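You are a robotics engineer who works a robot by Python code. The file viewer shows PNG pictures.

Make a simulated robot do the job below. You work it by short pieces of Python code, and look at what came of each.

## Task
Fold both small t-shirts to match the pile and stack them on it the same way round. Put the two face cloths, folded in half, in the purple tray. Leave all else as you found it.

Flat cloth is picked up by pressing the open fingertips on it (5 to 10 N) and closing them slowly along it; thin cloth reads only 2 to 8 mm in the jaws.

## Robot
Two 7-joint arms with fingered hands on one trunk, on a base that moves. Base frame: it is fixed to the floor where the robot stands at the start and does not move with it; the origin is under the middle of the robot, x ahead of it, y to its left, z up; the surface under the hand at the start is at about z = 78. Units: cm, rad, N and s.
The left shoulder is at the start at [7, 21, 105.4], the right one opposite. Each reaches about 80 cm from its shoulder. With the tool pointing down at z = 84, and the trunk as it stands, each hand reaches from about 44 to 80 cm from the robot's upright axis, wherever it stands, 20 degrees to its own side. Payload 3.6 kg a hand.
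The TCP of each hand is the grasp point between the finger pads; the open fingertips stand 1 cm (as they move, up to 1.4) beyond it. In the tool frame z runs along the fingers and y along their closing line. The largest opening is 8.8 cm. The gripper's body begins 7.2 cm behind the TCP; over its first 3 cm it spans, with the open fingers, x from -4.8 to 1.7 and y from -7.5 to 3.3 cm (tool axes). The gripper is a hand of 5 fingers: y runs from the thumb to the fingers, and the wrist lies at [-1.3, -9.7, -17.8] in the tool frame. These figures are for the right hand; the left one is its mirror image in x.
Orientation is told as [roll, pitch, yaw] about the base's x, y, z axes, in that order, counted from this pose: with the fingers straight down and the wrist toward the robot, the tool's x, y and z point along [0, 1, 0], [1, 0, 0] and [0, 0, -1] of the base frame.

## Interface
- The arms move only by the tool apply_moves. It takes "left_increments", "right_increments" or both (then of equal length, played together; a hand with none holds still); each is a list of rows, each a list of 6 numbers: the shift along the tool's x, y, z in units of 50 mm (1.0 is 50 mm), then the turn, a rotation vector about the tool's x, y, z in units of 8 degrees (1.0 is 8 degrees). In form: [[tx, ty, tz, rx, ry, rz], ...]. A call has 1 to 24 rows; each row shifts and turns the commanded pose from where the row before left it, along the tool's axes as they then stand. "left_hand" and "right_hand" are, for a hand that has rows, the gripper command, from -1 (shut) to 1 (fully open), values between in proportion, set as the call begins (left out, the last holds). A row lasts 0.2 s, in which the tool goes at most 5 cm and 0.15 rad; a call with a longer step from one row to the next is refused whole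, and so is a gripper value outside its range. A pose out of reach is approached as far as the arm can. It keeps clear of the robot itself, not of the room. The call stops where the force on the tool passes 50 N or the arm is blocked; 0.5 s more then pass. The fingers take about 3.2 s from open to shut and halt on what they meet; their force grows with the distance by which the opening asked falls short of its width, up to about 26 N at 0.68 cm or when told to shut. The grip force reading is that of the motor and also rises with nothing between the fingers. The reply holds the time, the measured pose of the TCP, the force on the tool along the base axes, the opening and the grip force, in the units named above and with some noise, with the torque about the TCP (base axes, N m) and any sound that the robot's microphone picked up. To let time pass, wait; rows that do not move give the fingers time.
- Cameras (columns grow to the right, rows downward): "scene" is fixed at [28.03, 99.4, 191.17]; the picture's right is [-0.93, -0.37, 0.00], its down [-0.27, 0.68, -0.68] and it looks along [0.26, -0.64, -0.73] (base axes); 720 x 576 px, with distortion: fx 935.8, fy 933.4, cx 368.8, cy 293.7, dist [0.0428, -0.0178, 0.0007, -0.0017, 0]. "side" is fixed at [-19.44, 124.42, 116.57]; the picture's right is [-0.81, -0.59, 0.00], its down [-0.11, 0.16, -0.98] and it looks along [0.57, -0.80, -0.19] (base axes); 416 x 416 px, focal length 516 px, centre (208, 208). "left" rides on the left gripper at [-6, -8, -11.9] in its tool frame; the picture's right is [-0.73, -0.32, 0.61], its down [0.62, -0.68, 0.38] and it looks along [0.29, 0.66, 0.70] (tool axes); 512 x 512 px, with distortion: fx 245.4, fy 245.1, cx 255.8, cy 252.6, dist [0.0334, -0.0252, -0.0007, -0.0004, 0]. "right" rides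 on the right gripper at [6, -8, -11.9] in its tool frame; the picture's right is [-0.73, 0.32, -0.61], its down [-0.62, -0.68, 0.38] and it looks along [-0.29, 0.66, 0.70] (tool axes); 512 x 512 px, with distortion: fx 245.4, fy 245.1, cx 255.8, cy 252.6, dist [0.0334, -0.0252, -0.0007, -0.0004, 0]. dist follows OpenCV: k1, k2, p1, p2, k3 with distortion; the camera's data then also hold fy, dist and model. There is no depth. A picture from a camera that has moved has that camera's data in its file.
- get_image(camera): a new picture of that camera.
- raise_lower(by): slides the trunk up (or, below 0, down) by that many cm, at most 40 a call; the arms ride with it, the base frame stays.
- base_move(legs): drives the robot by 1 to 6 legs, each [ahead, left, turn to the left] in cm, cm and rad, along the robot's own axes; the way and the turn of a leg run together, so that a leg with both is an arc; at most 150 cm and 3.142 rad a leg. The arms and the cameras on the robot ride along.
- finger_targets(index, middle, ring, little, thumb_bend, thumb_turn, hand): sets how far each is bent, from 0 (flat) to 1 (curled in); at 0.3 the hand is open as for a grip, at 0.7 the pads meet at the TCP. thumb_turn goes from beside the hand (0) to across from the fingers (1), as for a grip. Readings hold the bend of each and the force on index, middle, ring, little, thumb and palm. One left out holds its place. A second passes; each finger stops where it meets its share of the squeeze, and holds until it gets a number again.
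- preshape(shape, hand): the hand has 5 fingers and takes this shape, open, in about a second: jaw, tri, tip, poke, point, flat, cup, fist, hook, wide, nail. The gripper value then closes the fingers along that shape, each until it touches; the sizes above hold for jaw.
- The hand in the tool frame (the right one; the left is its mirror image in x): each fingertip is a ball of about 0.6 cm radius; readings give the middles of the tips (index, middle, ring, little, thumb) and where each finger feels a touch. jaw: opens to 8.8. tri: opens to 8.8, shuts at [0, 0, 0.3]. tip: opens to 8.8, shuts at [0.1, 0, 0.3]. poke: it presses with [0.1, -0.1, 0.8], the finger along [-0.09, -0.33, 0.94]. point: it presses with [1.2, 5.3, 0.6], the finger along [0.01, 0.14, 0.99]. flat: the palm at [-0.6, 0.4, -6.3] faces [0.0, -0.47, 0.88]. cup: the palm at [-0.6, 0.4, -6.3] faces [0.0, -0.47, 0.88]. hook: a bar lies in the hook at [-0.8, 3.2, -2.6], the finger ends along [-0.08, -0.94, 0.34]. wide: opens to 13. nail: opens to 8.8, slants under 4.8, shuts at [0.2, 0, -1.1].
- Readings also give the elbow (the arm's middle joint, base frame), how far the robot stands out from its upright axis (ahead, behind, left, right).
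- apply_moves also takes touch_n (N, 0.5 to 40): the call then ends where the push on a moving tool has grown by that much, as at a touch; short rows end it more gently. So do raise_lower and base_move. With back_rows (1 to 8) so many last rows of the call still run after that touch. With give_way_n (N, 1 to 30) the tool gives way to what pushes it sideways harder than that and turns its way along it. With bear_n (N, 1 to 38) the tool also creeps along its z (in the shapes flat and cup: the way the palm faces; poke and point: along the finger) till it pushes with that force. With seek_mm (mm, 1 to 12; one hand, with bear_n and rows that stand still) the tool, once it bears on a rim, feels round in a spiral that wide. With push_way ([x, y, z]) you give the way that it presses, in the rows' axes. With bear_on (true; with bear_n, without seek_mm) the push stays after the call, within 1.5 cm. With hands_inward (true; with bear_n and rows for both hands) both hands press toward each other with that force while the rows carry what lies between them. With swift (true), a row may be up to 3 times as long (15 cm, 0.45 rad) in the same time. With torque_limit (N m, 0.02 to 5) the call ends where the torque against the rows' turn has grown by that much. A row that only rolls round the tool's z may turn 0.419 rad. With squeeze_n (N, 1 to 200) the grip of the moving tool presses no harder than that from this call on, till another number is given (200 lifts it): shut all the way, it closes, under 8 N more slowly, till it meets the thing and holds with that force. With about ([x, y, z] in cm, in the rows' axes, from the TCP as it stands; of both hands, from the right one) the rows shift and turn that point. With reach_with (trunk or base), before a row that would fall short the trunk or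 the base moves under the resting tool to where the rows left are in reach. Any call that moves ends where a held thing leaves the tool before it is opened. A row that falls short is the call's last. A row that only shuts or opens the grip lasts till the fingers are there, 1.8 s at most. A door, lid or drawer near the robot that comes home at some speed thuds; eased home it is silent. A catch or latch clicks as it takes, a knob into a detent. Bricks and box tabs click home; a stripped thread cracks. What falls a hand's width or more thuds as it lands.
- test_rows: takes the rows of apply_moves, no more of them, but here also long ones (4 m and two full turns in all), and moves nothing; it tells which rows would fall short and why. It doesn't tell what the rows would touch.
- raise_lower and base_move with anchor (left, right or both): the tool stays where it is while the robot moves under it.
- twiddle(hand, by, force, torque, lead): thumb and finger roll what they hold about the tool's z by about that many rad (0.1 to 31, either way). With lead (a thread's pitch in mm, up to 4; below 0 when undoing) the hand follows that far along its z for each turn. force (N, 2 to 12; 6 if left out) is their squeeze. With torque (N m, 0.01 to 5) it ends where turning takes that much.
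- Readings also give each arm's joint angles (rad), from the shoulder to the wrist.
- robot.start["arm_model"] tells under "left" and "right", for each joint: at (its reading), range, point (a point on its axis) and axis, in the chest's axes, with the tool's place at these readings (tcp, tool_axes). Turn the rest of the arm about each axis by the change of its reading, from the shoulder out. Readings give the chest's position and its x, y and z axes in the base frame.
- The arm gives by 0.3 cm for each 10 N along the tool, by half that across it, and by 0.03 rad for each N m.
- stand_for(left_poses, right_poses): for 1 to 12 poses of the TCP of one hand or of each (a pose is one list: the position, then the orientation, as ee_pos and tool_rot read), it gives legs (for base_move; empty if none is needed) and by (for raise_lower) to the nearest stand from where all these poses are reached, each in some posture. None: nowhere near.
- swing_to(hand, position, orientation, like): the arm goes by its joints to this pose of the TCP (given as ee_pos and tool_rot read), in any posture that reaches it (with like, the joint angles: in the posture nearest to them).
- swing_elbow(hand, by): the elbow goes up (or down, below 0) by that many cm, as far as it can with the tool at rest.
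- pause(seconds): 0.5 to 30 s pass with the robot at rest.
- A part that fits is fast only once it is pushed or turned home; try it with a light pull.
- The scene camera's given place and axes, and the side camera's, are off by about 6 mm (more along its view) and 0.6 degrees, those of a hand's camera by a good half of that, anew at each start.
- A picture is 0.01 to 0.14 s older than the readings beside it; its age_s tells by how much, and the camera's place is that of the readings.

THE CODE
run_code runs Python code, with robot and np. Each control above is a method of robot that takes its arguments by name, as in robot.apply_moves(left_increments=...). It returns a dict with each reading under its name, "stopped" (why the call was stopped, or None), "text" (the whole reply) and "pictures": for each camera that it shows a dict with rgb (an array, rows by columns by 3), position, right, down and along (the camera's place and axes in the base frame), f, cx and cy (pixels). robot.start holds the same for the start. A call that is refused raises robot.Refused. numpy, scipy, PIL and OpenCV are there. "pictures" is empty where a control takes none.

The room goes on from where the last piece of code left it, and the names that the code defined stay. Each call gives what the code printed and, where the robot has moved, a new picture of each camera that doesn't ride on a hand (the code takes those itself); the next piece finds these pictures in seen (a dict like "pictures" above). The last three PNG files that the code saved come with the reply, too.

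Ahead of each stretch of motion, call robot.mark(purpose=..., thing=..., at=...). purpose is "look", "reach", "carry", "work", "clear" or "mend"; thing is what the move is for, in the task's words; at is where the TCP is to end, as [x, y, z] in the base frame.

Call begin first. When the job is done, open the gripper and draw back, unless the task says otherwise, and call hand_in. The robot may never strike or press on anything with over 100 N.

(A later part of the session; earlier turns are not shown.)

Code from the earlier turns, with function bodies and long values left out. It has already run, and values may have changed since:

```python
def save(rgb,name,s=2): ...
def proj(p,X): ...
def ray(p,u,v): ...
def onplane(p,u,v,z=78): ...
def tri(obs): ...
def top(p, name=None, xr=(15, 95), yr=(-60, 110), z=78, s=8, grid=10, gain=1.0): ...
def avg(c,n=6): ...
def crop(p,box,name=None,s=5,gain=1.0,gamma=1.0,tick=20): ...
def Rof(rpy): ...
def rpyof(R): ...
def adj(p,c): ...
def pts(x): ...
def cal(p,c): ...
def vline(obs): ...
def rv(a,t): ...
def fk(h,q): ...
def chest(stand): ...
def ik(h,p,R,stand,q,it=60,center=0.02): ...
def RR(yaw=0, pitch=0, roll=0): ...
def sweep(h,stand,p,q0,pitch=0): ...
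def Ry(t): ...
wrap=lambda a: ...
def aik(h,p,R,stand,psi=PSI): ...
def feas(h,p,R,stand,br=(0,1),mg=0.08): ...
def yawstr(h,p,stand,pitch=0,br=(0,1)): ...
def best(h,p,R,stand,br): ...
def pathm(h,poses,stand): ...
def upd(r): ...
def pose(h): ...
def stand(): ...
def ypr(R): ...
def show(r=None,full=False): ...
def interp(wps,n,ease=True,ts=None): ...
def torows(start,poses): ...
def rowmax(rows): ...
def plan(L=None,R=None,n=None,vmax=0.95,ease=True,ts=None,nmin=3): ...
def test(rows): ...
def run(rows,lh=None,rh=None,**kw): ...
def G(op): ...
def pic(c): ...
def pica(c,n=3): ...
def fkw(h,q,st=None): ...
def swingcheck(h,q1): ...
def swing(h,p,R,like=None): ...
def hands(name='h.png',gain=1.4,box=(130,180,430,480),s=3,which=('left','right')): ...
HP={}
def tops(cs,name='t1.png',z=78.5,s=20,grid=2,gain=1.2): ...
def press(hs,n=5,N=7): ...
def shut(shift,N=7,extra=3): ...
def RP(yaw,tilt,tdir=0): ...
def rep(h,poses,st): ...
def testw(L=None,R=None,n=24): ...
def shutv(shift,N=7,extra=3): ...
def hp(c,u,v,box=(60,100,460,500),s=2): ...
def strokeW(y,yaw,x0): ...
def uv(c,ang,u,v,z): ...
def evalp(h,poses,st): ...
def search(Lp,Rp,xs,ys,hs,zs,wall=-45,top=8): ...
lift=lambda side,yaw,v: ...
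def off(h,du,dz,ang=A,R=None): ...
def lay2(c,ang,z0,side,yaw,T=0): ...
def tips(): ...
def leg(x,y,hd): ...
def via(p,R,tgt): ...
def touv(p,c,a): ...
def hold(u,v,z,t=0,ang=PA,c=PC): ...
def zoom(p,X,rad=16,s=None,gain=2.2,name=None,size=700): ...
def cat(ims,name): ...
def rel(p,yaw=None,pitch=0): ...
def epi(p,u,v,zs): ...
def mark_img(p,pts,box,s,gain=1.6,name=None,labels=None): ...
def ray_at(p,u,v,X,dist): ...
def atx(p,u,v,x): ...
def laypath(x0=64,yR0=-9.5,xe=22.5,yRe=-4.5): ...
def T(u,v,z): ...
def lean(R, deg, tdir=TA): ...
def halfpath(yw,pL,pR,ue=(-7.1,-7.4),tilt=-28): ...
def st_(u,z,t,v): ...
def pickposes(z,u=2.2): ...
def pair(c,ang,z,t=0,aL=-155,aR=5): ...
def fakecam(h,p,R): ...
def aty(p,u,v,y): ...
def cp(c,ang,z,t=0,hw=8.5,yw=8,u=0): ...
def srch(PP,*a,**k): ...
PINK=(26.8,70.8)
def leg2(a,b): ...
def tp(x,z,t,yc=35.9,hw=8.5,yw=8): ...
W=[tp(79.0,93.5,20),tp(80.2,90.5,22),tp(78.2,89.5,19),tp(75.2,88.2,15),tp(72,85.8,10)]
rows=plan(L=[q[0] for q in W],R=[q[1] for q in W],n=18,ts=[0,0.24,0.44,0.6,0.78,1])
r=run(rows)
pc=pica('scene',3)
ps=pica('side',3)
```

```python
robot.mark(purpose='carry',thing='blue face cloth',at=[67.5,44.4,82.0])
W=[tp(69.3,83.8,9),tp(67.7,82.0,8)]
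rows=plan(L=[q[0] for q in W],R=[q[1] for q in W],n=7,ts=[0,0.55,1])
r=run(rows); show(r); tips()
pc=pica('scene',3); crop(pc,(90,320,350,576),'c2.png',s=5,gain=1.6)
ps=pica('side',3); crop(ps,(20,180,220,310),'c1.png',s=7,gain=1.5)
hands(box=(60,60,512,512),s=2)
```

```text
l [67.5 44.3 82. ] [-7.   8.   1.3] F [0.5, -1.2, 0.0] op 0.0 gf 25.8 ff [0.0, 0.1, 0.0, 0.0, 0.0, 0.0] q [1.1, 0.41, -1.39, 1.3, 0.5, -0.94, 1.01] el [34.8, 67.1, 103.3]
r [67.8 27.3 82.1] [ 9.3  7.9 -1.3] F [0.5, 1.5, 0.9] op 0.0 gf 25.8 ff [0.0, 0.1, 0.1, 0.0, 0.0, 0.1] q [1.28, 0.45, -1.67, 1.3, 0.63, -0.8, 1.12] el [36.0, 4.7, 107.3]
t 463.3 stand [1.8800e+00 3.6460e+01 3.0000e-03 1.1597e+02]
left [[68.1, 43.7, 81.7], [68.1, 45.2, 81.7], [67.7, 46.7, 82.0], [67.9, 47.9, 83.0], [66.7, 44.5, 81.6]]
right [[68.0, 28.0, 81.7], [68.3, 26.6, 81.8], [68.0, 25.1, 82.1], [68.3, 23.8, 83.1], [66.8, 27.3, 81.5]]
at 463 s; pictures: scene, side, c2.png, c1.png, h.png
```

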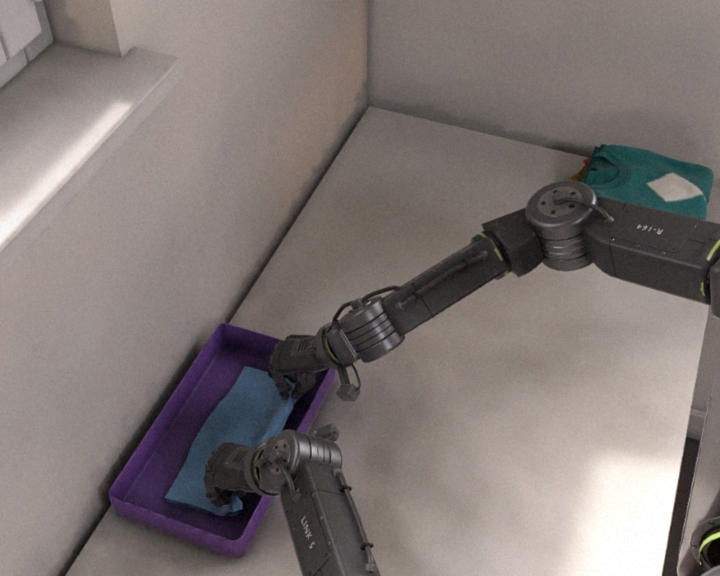

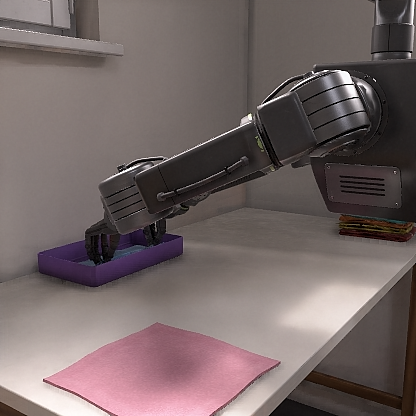

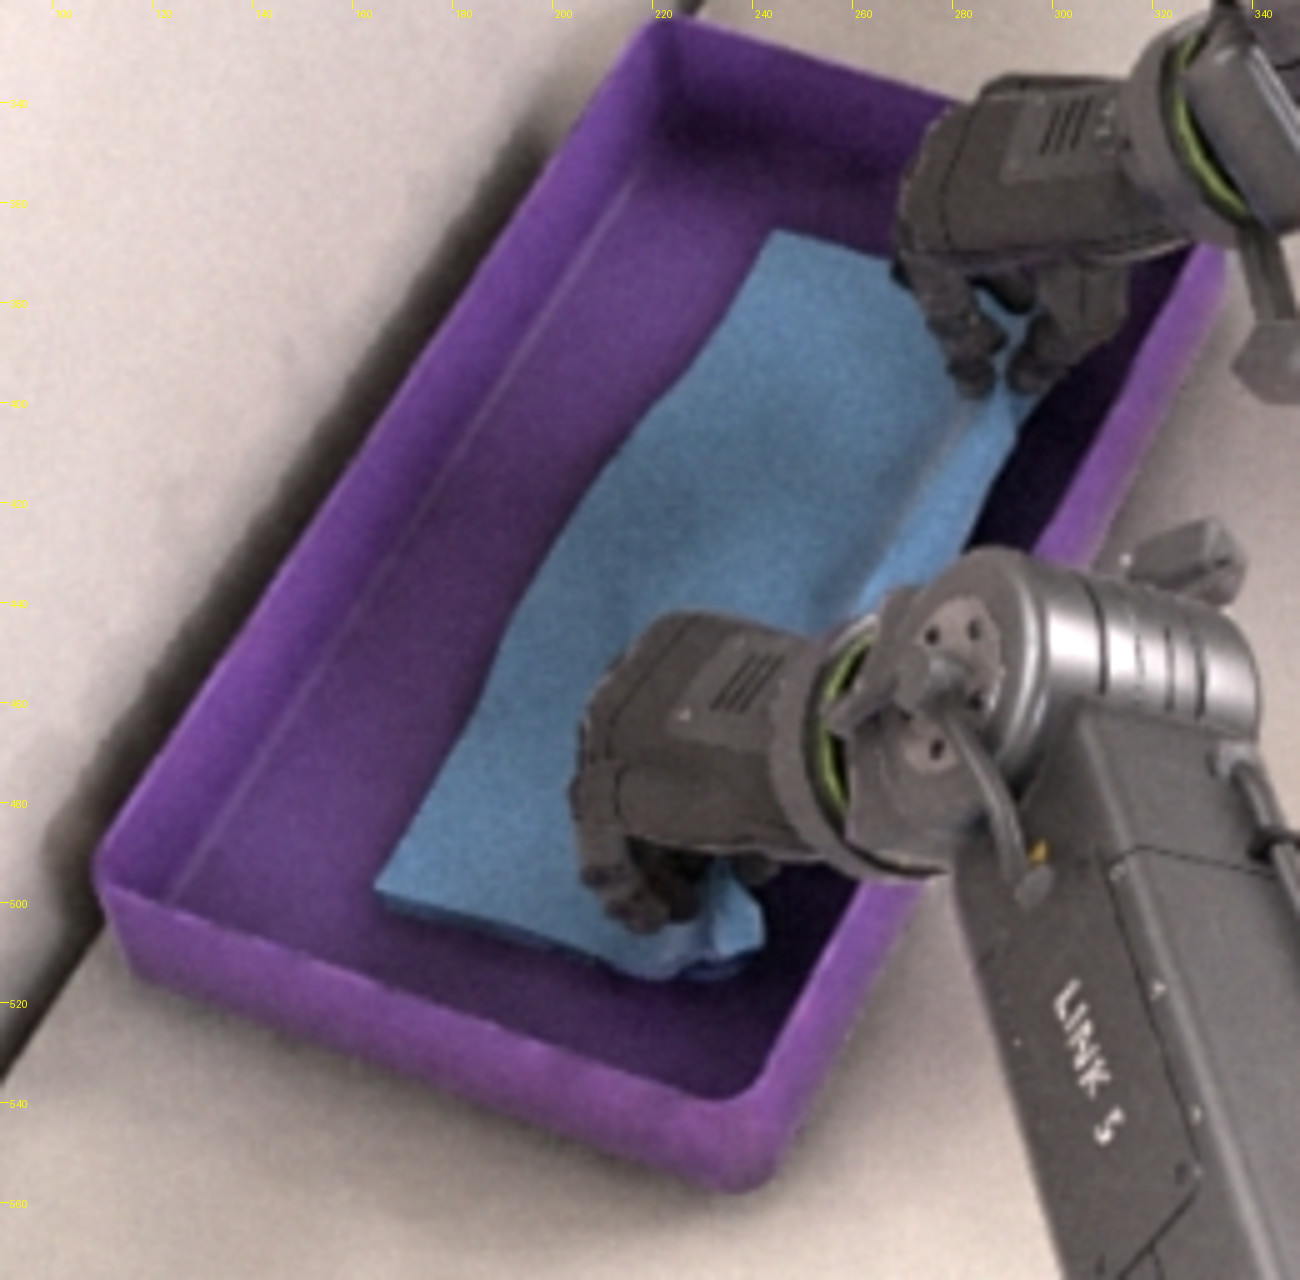

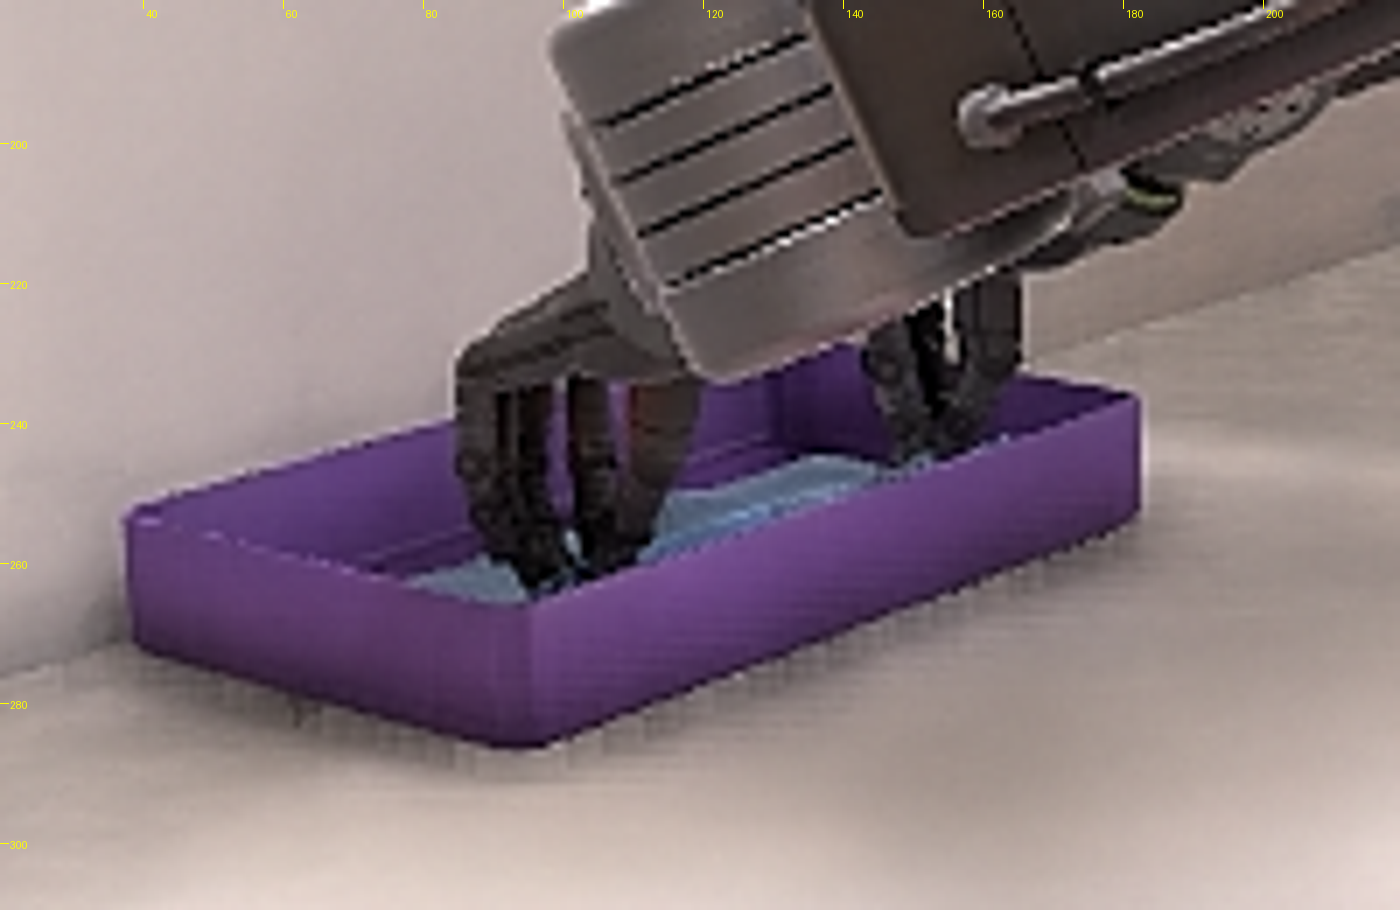

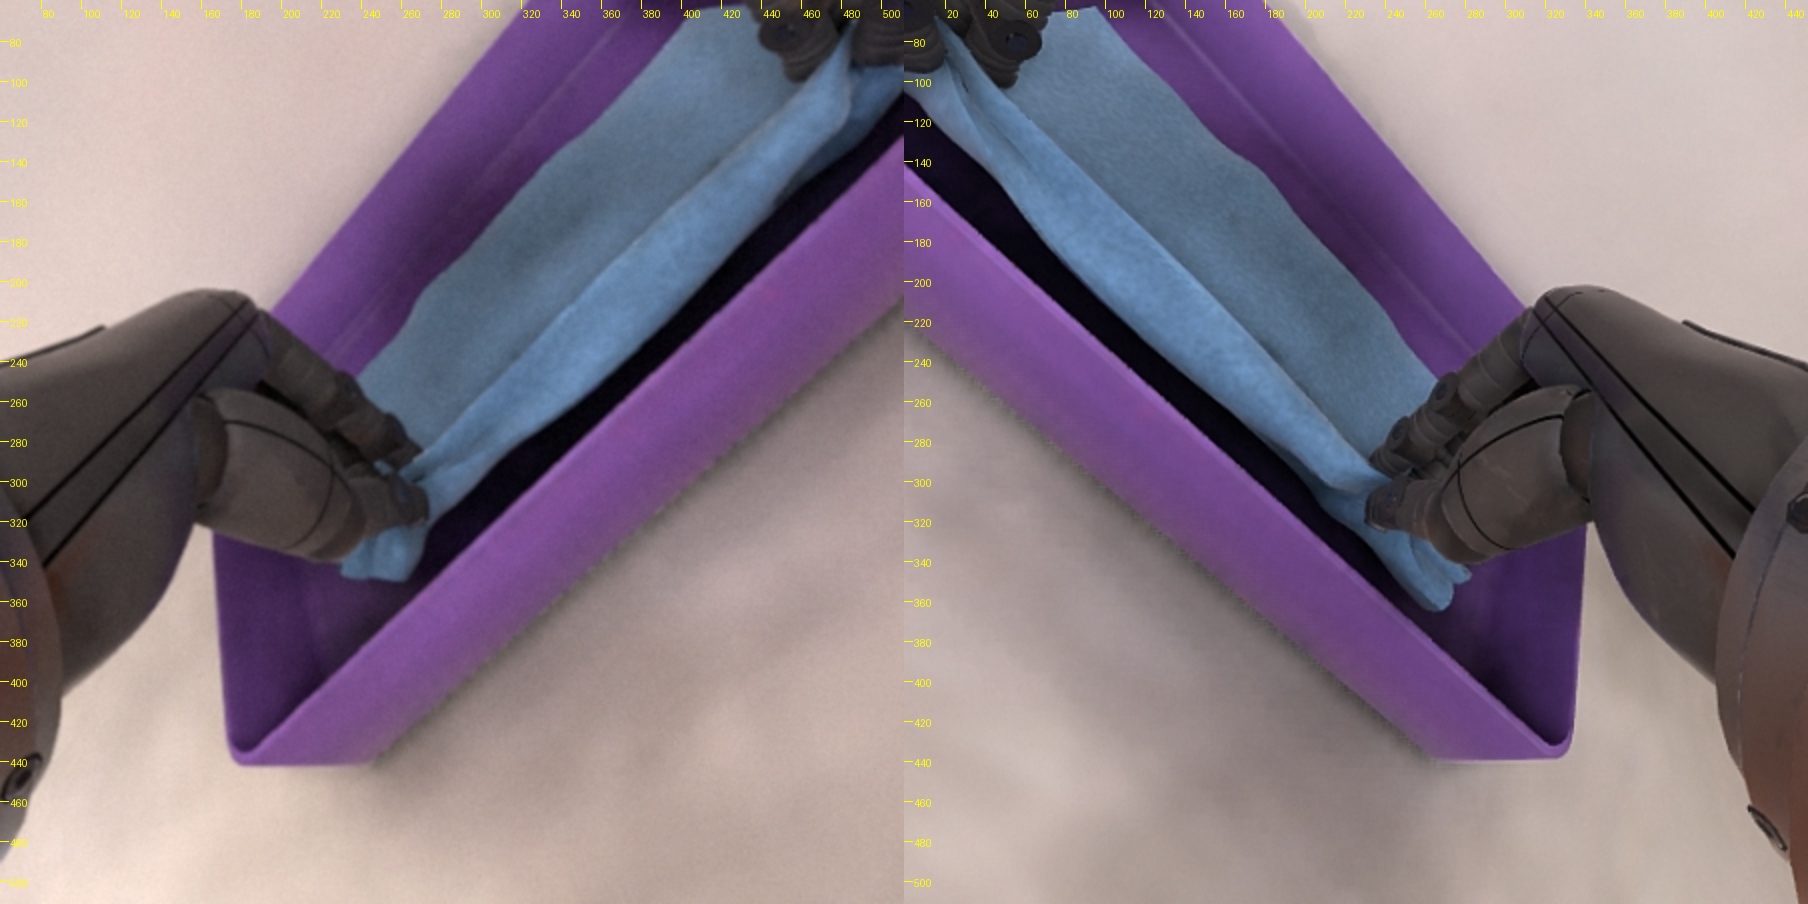

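```python
robot.mark(purpose='clear',thing='blue face cloth',at=[67,44.4,91])
W=[tp(68.2,82.3,8)]
rows=plan(L=[q[0] for q in W],R=[q[1] for q in W],n=5)
r=run(rows,lh=G(2.2),rh=G(2.2)); show(r)
W=[tp(68.5,85.5,8),tp(66.5,91,8)]
rows=plan(L=[q[0] for q in W],R=[q[1] for q in W],n=7,ts=[0,0.45,1])
r=run(rows,lh=G(2.2),rh=G(2.2)); show(r)
pc=pica('scene',3); crop(pc,(90,320,350,576),'c2.png',s=5,gain=1.6)
hands(box=(60,60,512,512),s=2)
tops([('left',(60,85),(16,56)),('right',(60,85),(16,56))],z=79.4,s=22,gain=1.5)
```

```text
l [68.  44.4 82.3] [-7.   8.   1.3] F [-0.2, 0.5, -0.6] op 2.24 gf 0.1 ff [0.1, 0.1, 0.1, 0.1, 0.1, 0.1] q [1.11, 0.4, -1.39, 1.28, 0.51, -0.94, 0.99] el [35.0, 66.8, 103.4]
r [68.3 27.3 82.3] [ 9.4  7.9 -1.3] F [-0.5, -0.3, -0.3] op 2.28 gf 0.1 ff [0.1, 0.1, 0.0, 0.0, 0.1, 0.0] q [1.3, 0.44, -1.7, 1.28, 0.66, -0.79, 1.12] el [36.3, 5.0, 107.9]
t 465.2 stand [1.890e+00 3.647e+01 3.000e-03 1.159e+02]
l [66.4 44.3 91. ] [-7.3  7.7  0.8] F [0.4, 0.9, -0.6] op 2.24 gf 0.0 ff [0.0, 0.0, 0.1, 0.0, 0.1, 0.0] q [1.25, 0.49, -1.36, 1.5, 0.64, -1.12, 0.99] el [35.6, 69.4, 107.4]
r [66.7 27.2 91. ] [ 8.8  7.7 -0.8] F [-0.2, 0.6, -1.1] op 2.28 gf 0.1 ff [0.0, 0.0, 0.1, 0.1, 0.0, 0.1] q [1.45, 0.54, -1.66, 1.5, 0.78, -0.96, 1.1] el [36.11, 2.2, 112.3]
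t 467.3 stand [1.8800e+00 3.6460e+01 3.0000e-03 1.1586e+02]
at 467 s; pictures: scene, side, c2.png, h.png, t1.png
```

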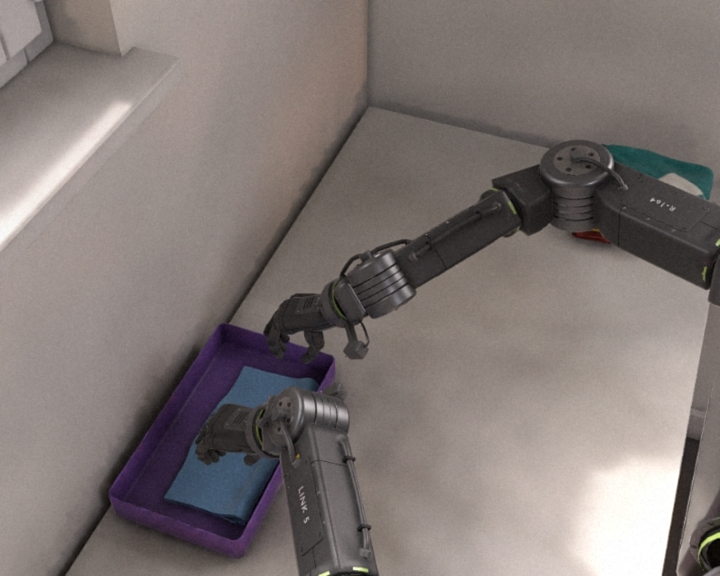

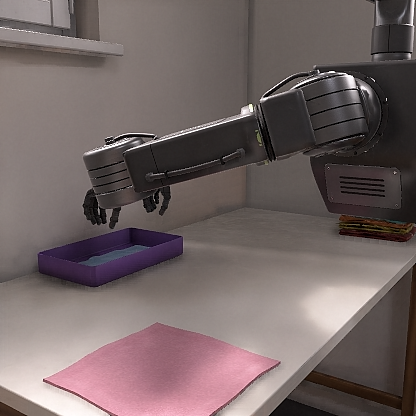

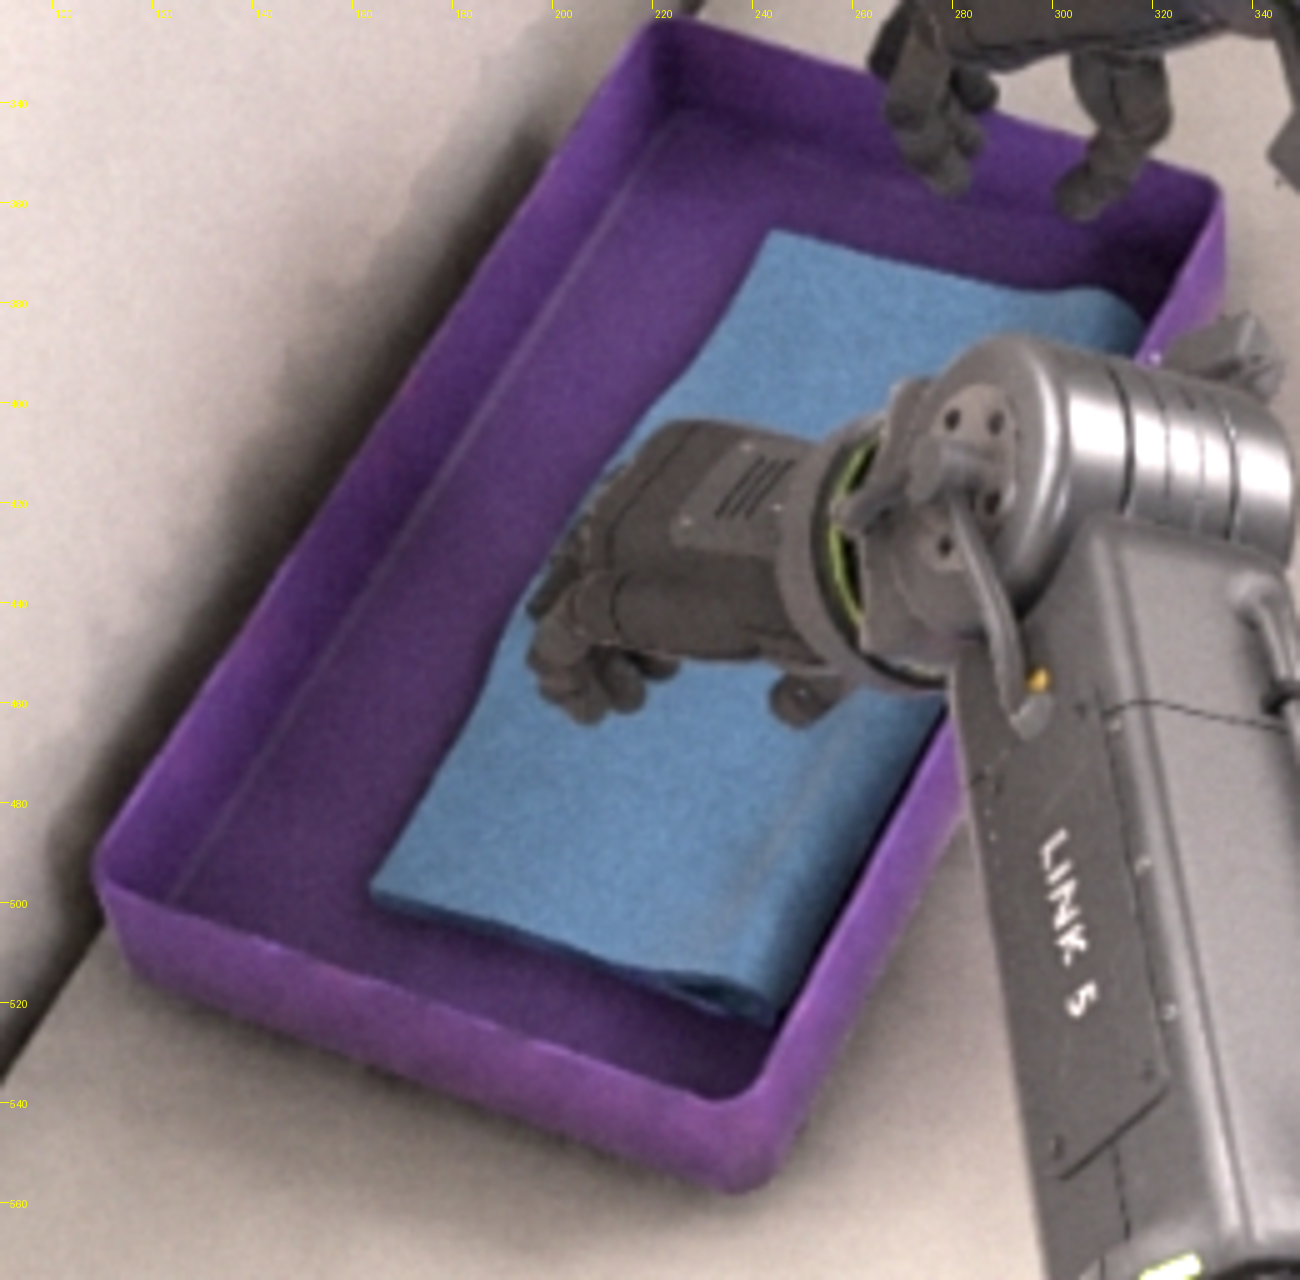

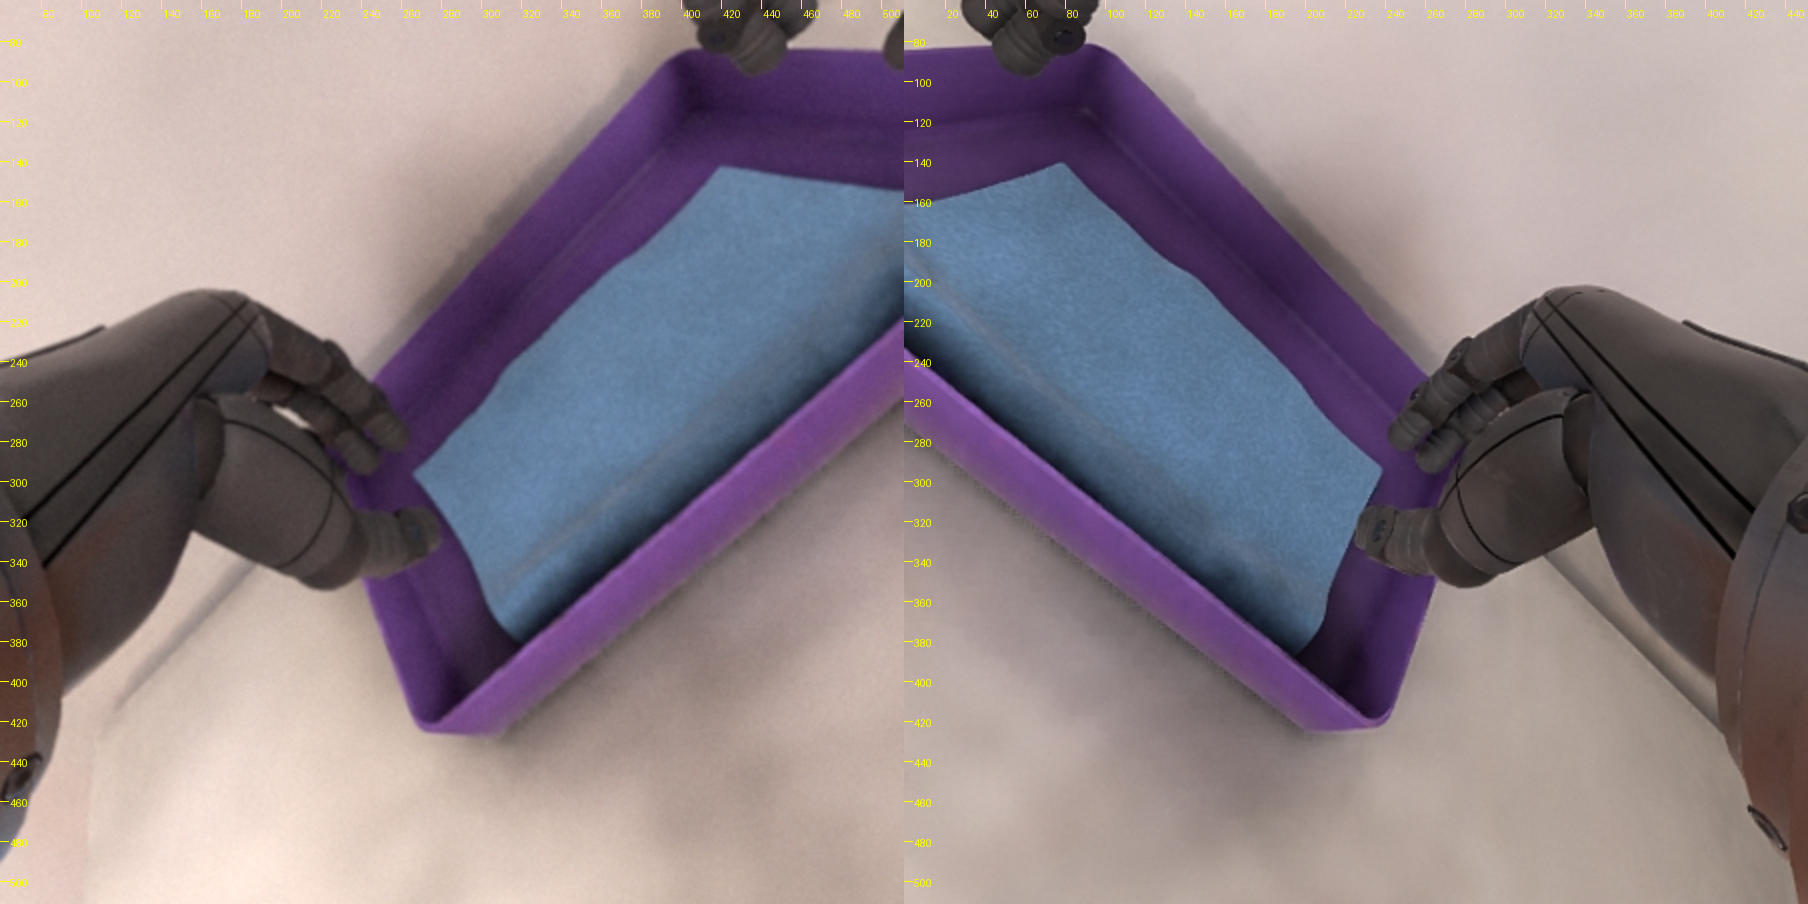

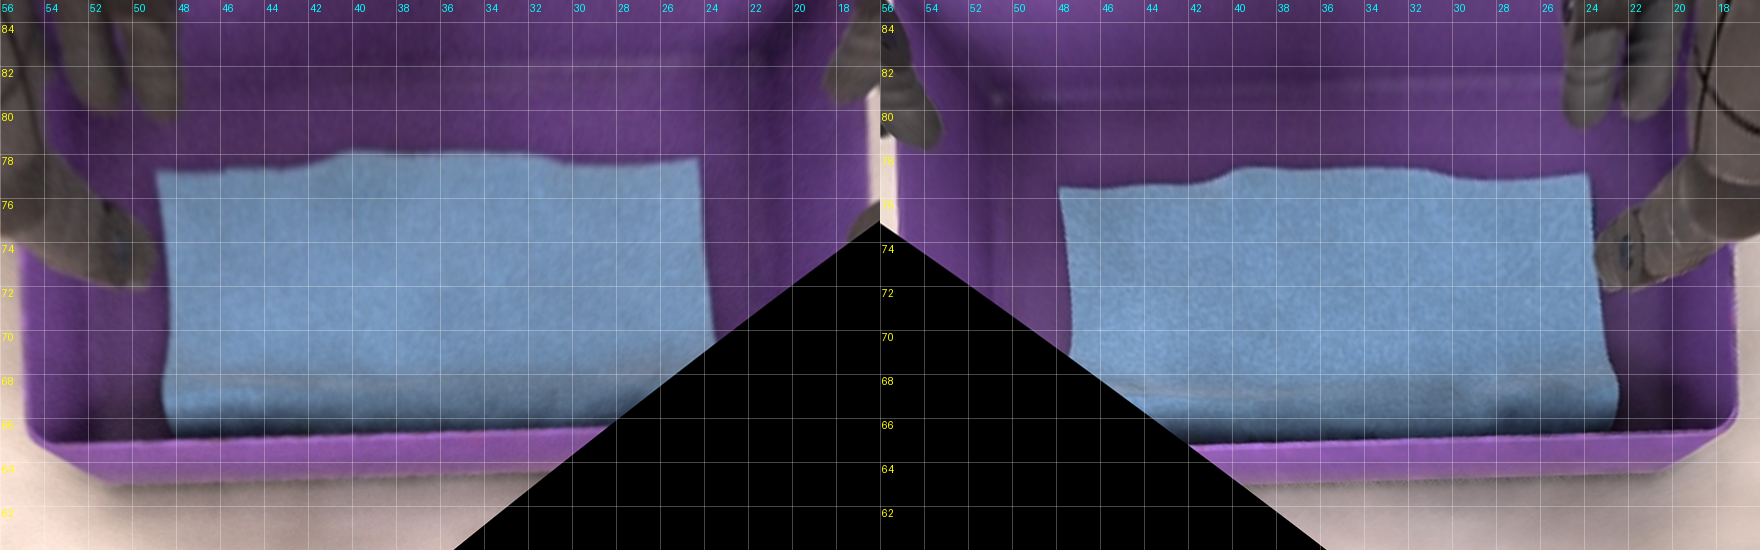

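```python
PP=[cp(PINK,0,79.2),cp(PINK,0,86,t=3),cp((28,70.5),0,92,t=8)]
import time; t0=time.time()
srch(PP,[-24,-20,-16,-12],[44,48,52,56],[0,0.15,0.3,0.45],[108,112,116,120],wall=-100,top=25)
print(time.time()-t0)
```

```text
[0.38, 0.38, 0.38, 30.6] (-24, 56, 0, 112)
[0.37, 0.37, 0.39, 30.7] (-24, 56, 0, 108)
[0.36, 0.56, 0.36, 30.8] (-24, 48, 0.15, 108)
[0.36, 0.41, 0.36, 30.5] (-24, 56, 0, 116)
[0.36, 0.4, 0.36, 30.6] (-24, 52, 0, 108)
[0.35, 0.44, 0.35, 30.5] (-24, 52, 0, 116)
[0.34, 0.6, 0.34, 31.1] (-24, 48, 0.15, 116)
[0.34, 0.53, 0.34, 30.8] (-24, 52, 0.15, 112)
[0.34, 0.52, 0.34, 30.9] (-24, 52, 0.15, 108)
[0.34, 0.5, 0.34, 31.0] (-24, 56, 0.15, 108)
[0.34, 0.45, 0.34, 30.6] (-24, 56, 0, 120)
[0.34, 0.41, 0.34, 30.5] (-24, 52, 0, 112)
[0.33, 0.66, 0.33, 31.4] (-24, 44, 0.3, 108)
[0.33, 0.58, 0.33, 30.8] (-24, 48, 0.15, 112)
[0.33, 0.48, 0.33, 30.6] (-24, 52, 0, 120)
[0.32, 0.42, 0.32, 31.4] (-20, 48, 0.15, 112)
[0.32, 0.41, 0.32, 31.6] (-20, 48, 0.15, 108)
[0.32, 0.36, 0.32, 31.8] (-20, 52, 0.15, 108)
[0.31, 0.33, 0.31, 31.5] (-20, 56, 0.15, 108)
[0.3, 0.72, 0.3, 31.0] (-24, 44, 0.3, 116)
[0.3, 0.65, 0.3, 30.9] (-24, 48, 0.15, 120)
[0.3, 0.61, 0.3, 30.7] (-24, 44, 0.15, 108)
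[0.3, 0.6, 0.3, 30.8] (-24, 52, 0.15, 120)
[0.3, 0.58, 0.3, 30.9] (-24, 56, 0.15, 120)
[0.3, 0.56, 0.3, 31.1] (-24, 52, 0.15, 116)
0.483551025390625
at 467 s; pictures: none, as the robot has not moved
```

```python
PS_=(-20,49,0.15,115.9)
for yw in (8,10,12):
    PP=[cp(PINK,0,79.2,yw=yw),cp(PINK,0,86,t=3,yw=yw),cp((28,70.5),0,92,t=8,yw=yw),cp((26,70.8),0,90,t=0,yw=yw)]
    print(yw,' L',rep('left',[q[0] for q in PP],PS_)); print('   R',rep('right',[q[1] for q in PP],PS_))
robot.mark(purpose='reach',thing='pink face cloth',at=[26.8,79.3,79.3])
r=upd(robot.base_move(legs=[leg(*PS_[:3])])); show(r); print(r['text'][:400])
tops([('left',(10,60),(45,95)),('right',(10,60),(45,95))],z=78.4,s=16)
```

```text
8  L ['0.65 e[-4, 98, 108]', '0.50 e[-6, 99, 109]', '0.43 e[-7, 99, 109]', '0.45 e[-6, 100, 112]']
   R ['0.31 e[20, 37, 115]', '0.28 e[19, 37, 121]', '0.29 e[17, 38, 128]', '0.34 e[18, 37, 126]']
10  L ['0.66 e[-5, 98, 108]', '0.51 e[-7, 99, 109]', '0.44 e[-7, 99, 109]', '0.46 e[-7, 100, 112]']
   R ['0.33 e[20, 36, 115]', '0.30 e[19, 36, 121]', '0.29 e[18, 36, 126]', '0.34 e[18, 36, 126]']
12  L ['0.67 e[-5, 98, 108]', '0.52 e[-7, 99, 107]', '0.45 e[-7, 99, 109]', '0.47 e[-7, 100, 112]']
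   R ['0.33 e[20, 36, 115]', '0.32 e[19, 36, 121]', '0.31 e[18, 36, 126]', '0.34 e[18, 36, 126]']
l [43.1 67.1 91. ] [1.6 7.7 0.8] F [0.3, 0.6, -0.2] op 2.24 gf 0.1 ff [0.1, 0.0, 0.0, 0.0, 0.0, 0.0] q [1.25, 0.49, -1.36, 1.5, 0.64, -1.12, 0.98] el [8.7, 87.1, 107.4]
r [46.1 50.3 90.9] [17.7  7.7 -0.8] F [-0.2, -0.2, -0.1] op 2.28 gf 0.0 ff [0.1, 0.0, 0.0, 0.0, 0.0, 0.1] q [1.45, 0.54, -1.66, 1.5, 0.78, -0.96, 1.1] el [19.6, 20.9, 112.3]
t 469.8 stand [-19.4    49.35    0.154 115.85 ]
clock: 469.8
left_ee_pos: [43.09, 67.09, 91.0]
left_tool_rot: [0.014, -0.134, 0.028]
left_ft_force: [0.3, 0.6, -0.2]
left_ft_torque: [-0.08, 0.0, -0.06]
left_opening: 2.24
left_grip_force: 0.1
left_shape: jaw
left_bend: [0.6, 0.6, 0.6, 0.6, 0.6, 1.0]
left_finger forces: [0.1, 0.0, 0.0, 0.0, 0.0, 0.0]
left_fingertips: [[-0.5, 1.7, 0.32], [0.88, 1.71, 0.3], [2.3, 1.64, -0.01], [3.58, 1.94, -0.95], [
at 470 s; pictures: scene, side, t1.png
```

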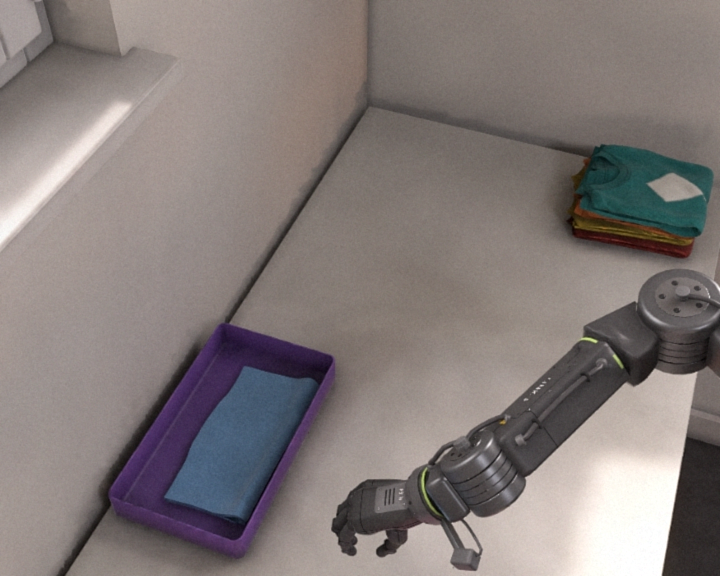

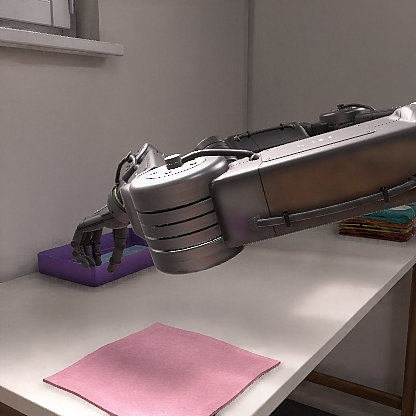

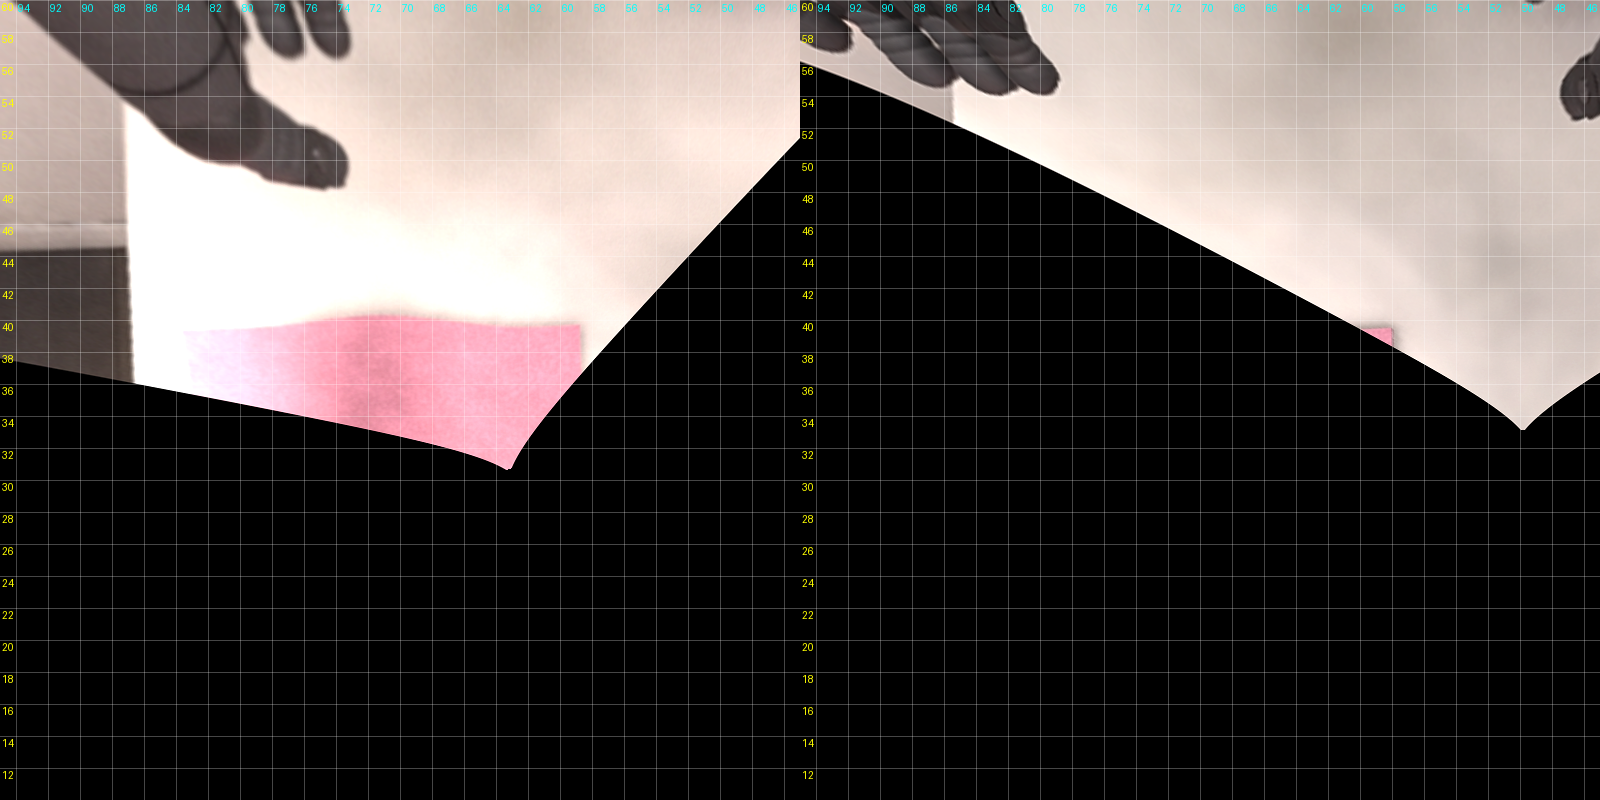

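```python
H=cp((26.9,70.8),0,85,t=0,yw=9)
rows=plan(L=[H[0]],R=[H[1]],n=10); t=test(rows)
testw(L=[H[0],cp(PINK,0,79.2,yw=9)[0],cp(PINK,0,91,t=8,yw=9)[0]],R=[H[1],cp(PINK,0,79.2,yw=9)[1],cp(PINK,0,91,t=8,yw=9)[1]])
if 'short' not in t:
    r=run(rows,lh=G(4.25),rh=G(4.25)); show(r)
    tops([('left',(8,48),(53,89)),('right',(8,48),(53,89))],z=78.4,s=22,gain=0.9)
```

```text
10 rows: every row is in reach
left fingertips at the last pose, as now bent (base frame): [[28.5, 78.6, 84.7], [28.7, 80.0, 84.7], [28.9, 81.4, 85.0], [29.3, 82.6, 86.0], [25.1, 79.7, 84.8]]
right fingertips at the last pose, as now bent (base frame): [[28.5, 63.1, 84.7], [28.7, 61.7, 84.6], [29.0, 60.4, 85.0], [29.3, 59.1, 86.1], [25.1, 62.1, 84.8]]
every row is in reach
l [26.8 79.4 85. ] [-8.7  0.3 -0.1] F [0.0, 0.2, 0.2] op 4.15 gf 0.1 ff [0.0, 0.0, 0.0, 0.0, 0.1, 0.1] q [1.06, 1.1, -1.38, 1.99, 0.8, -0.9, 0.77] el [-5.9, 99.2, 108.3]
r [26.8 62.4 85. ] [ 8.9 -0.   0. ] F [-0.1, 0.4, -1.4] op 4.15 gf 0.2 ff [0.1, 0.0, 0.1, 0.1, 0.0, 0.0] q [1.58, 0.13, -2.0, 1.78, 0.81, -1.3, 1.9] el [20.9, 33.1, 114.9]
t 472.3 stand [-19.58   49.51    0.154 115.89 ]
at 472 s; pictures: scene, side, t1.png
```

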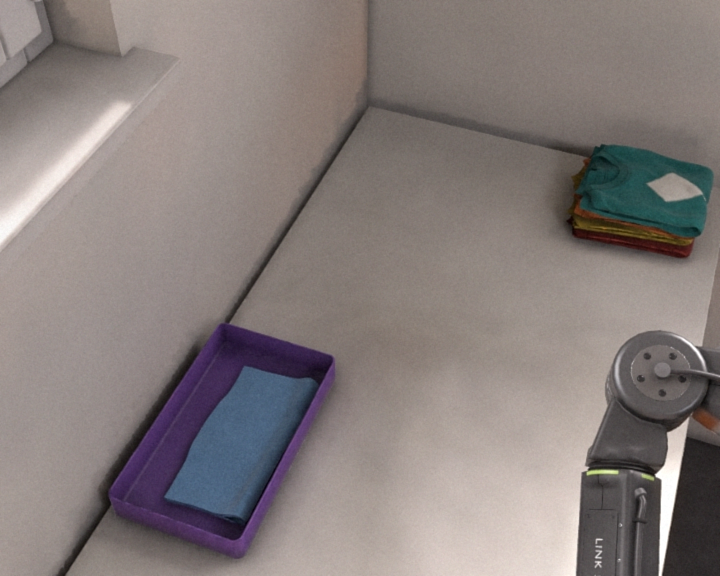

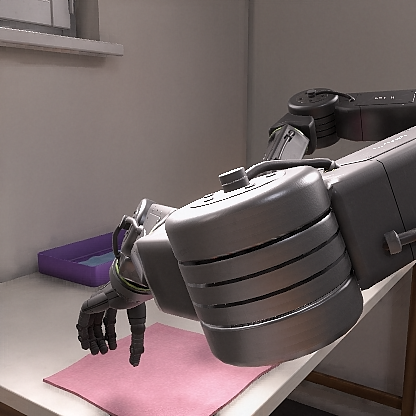

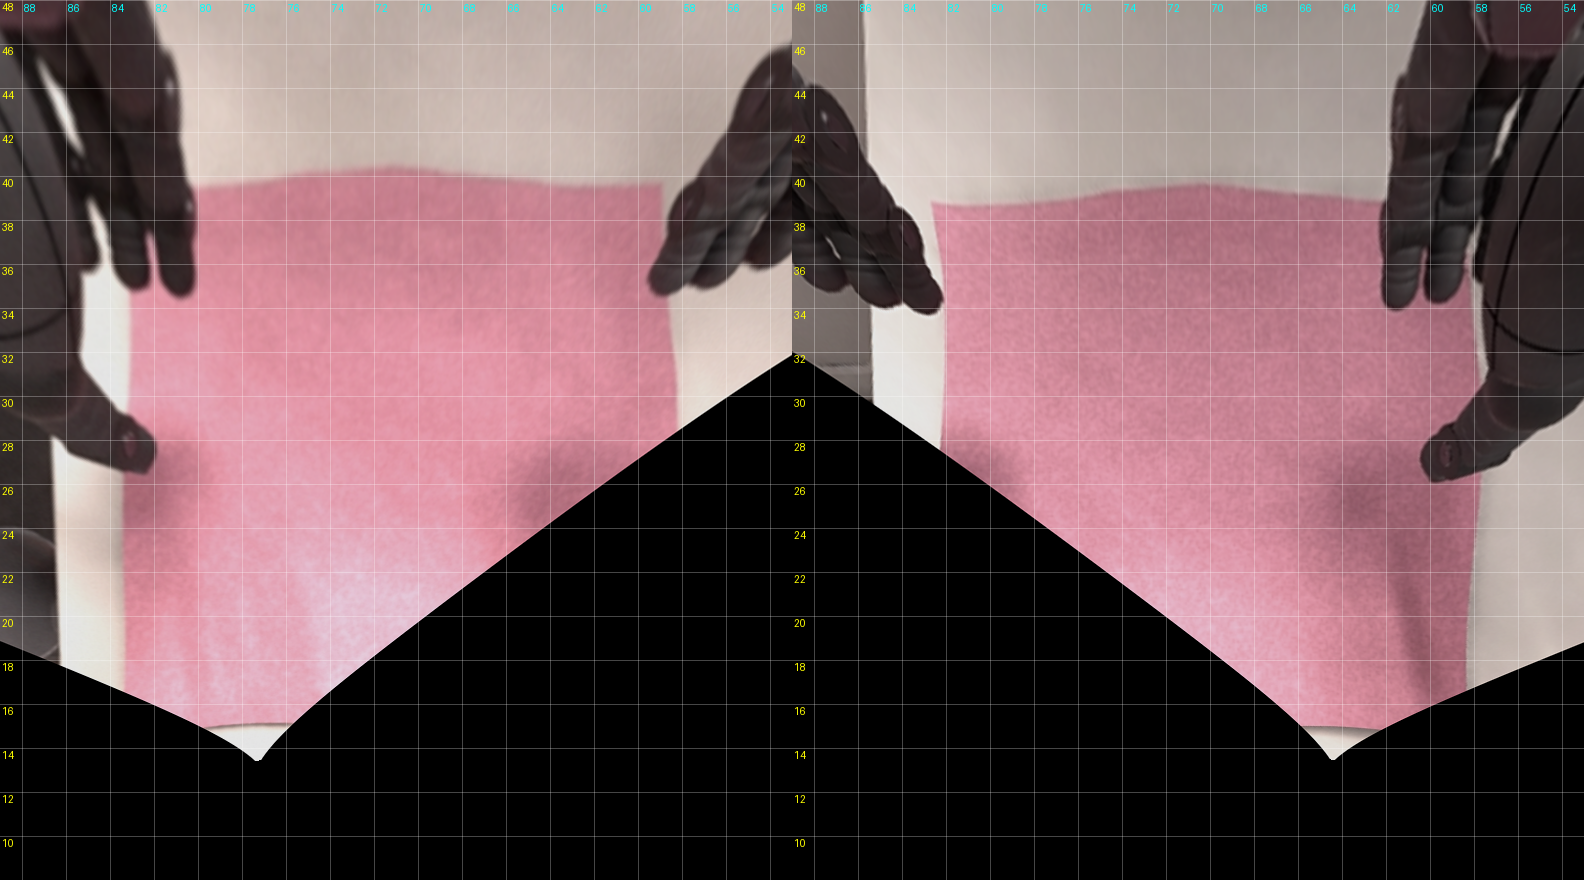

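```python
PK=(27.1,70.55)
PP=cp(PK,0,79.45,yw=9)
rows=plan(L=[PP[0]],R=[PP[1]],n=6)
r=run(rows)
r=press(['left','right'],n=5,N=7); show(r); tips()
hands()
```

```text
l [27.  79.1 79.2] [-9.1  0.1  0.2] F [0.1, 1.1, 6.6] op 4.18 gf 0.0 ff [0.1, 0.1, 0.0, 0.1, 0.1, 0.0] q [0.95, 1.03, -1.41, 1.88, 0.68, -0.8, 0.8] el [-5.2, 98.0, 105.6]
r [27.2 62.  79.2] [8.9 0.1 0. ] F [-0.6, 1.8, 7.7] op 4.22 gf 0.0 ff [0.0, 0.0, 0.0, 0.0, 0.0, 0.0] q [1.46, 0.1, -2.07, 1.67, 0.7, -1.22, 1.93] el [20.5, 33.7, 111.2]
t 475.9 stand [-19.74   49.45    0.154 115.86 ]
left [[29.6, 78.2, 78.9], [29.9, 79.5, 78.9], [30.1, 80.9, 79.2], [30.5, 82.1, 80.2], [24.3, 79.5, 78.9]]
right [[29.8, 62.9, 78.9], [30.0, 61.6, 78.9], [30.2, 60.2, 79.2], [30.6, 59.0, 80.1], [24.4, 61.7, 79.0]]
at 476 s; pictures: scene, side, h.png
```

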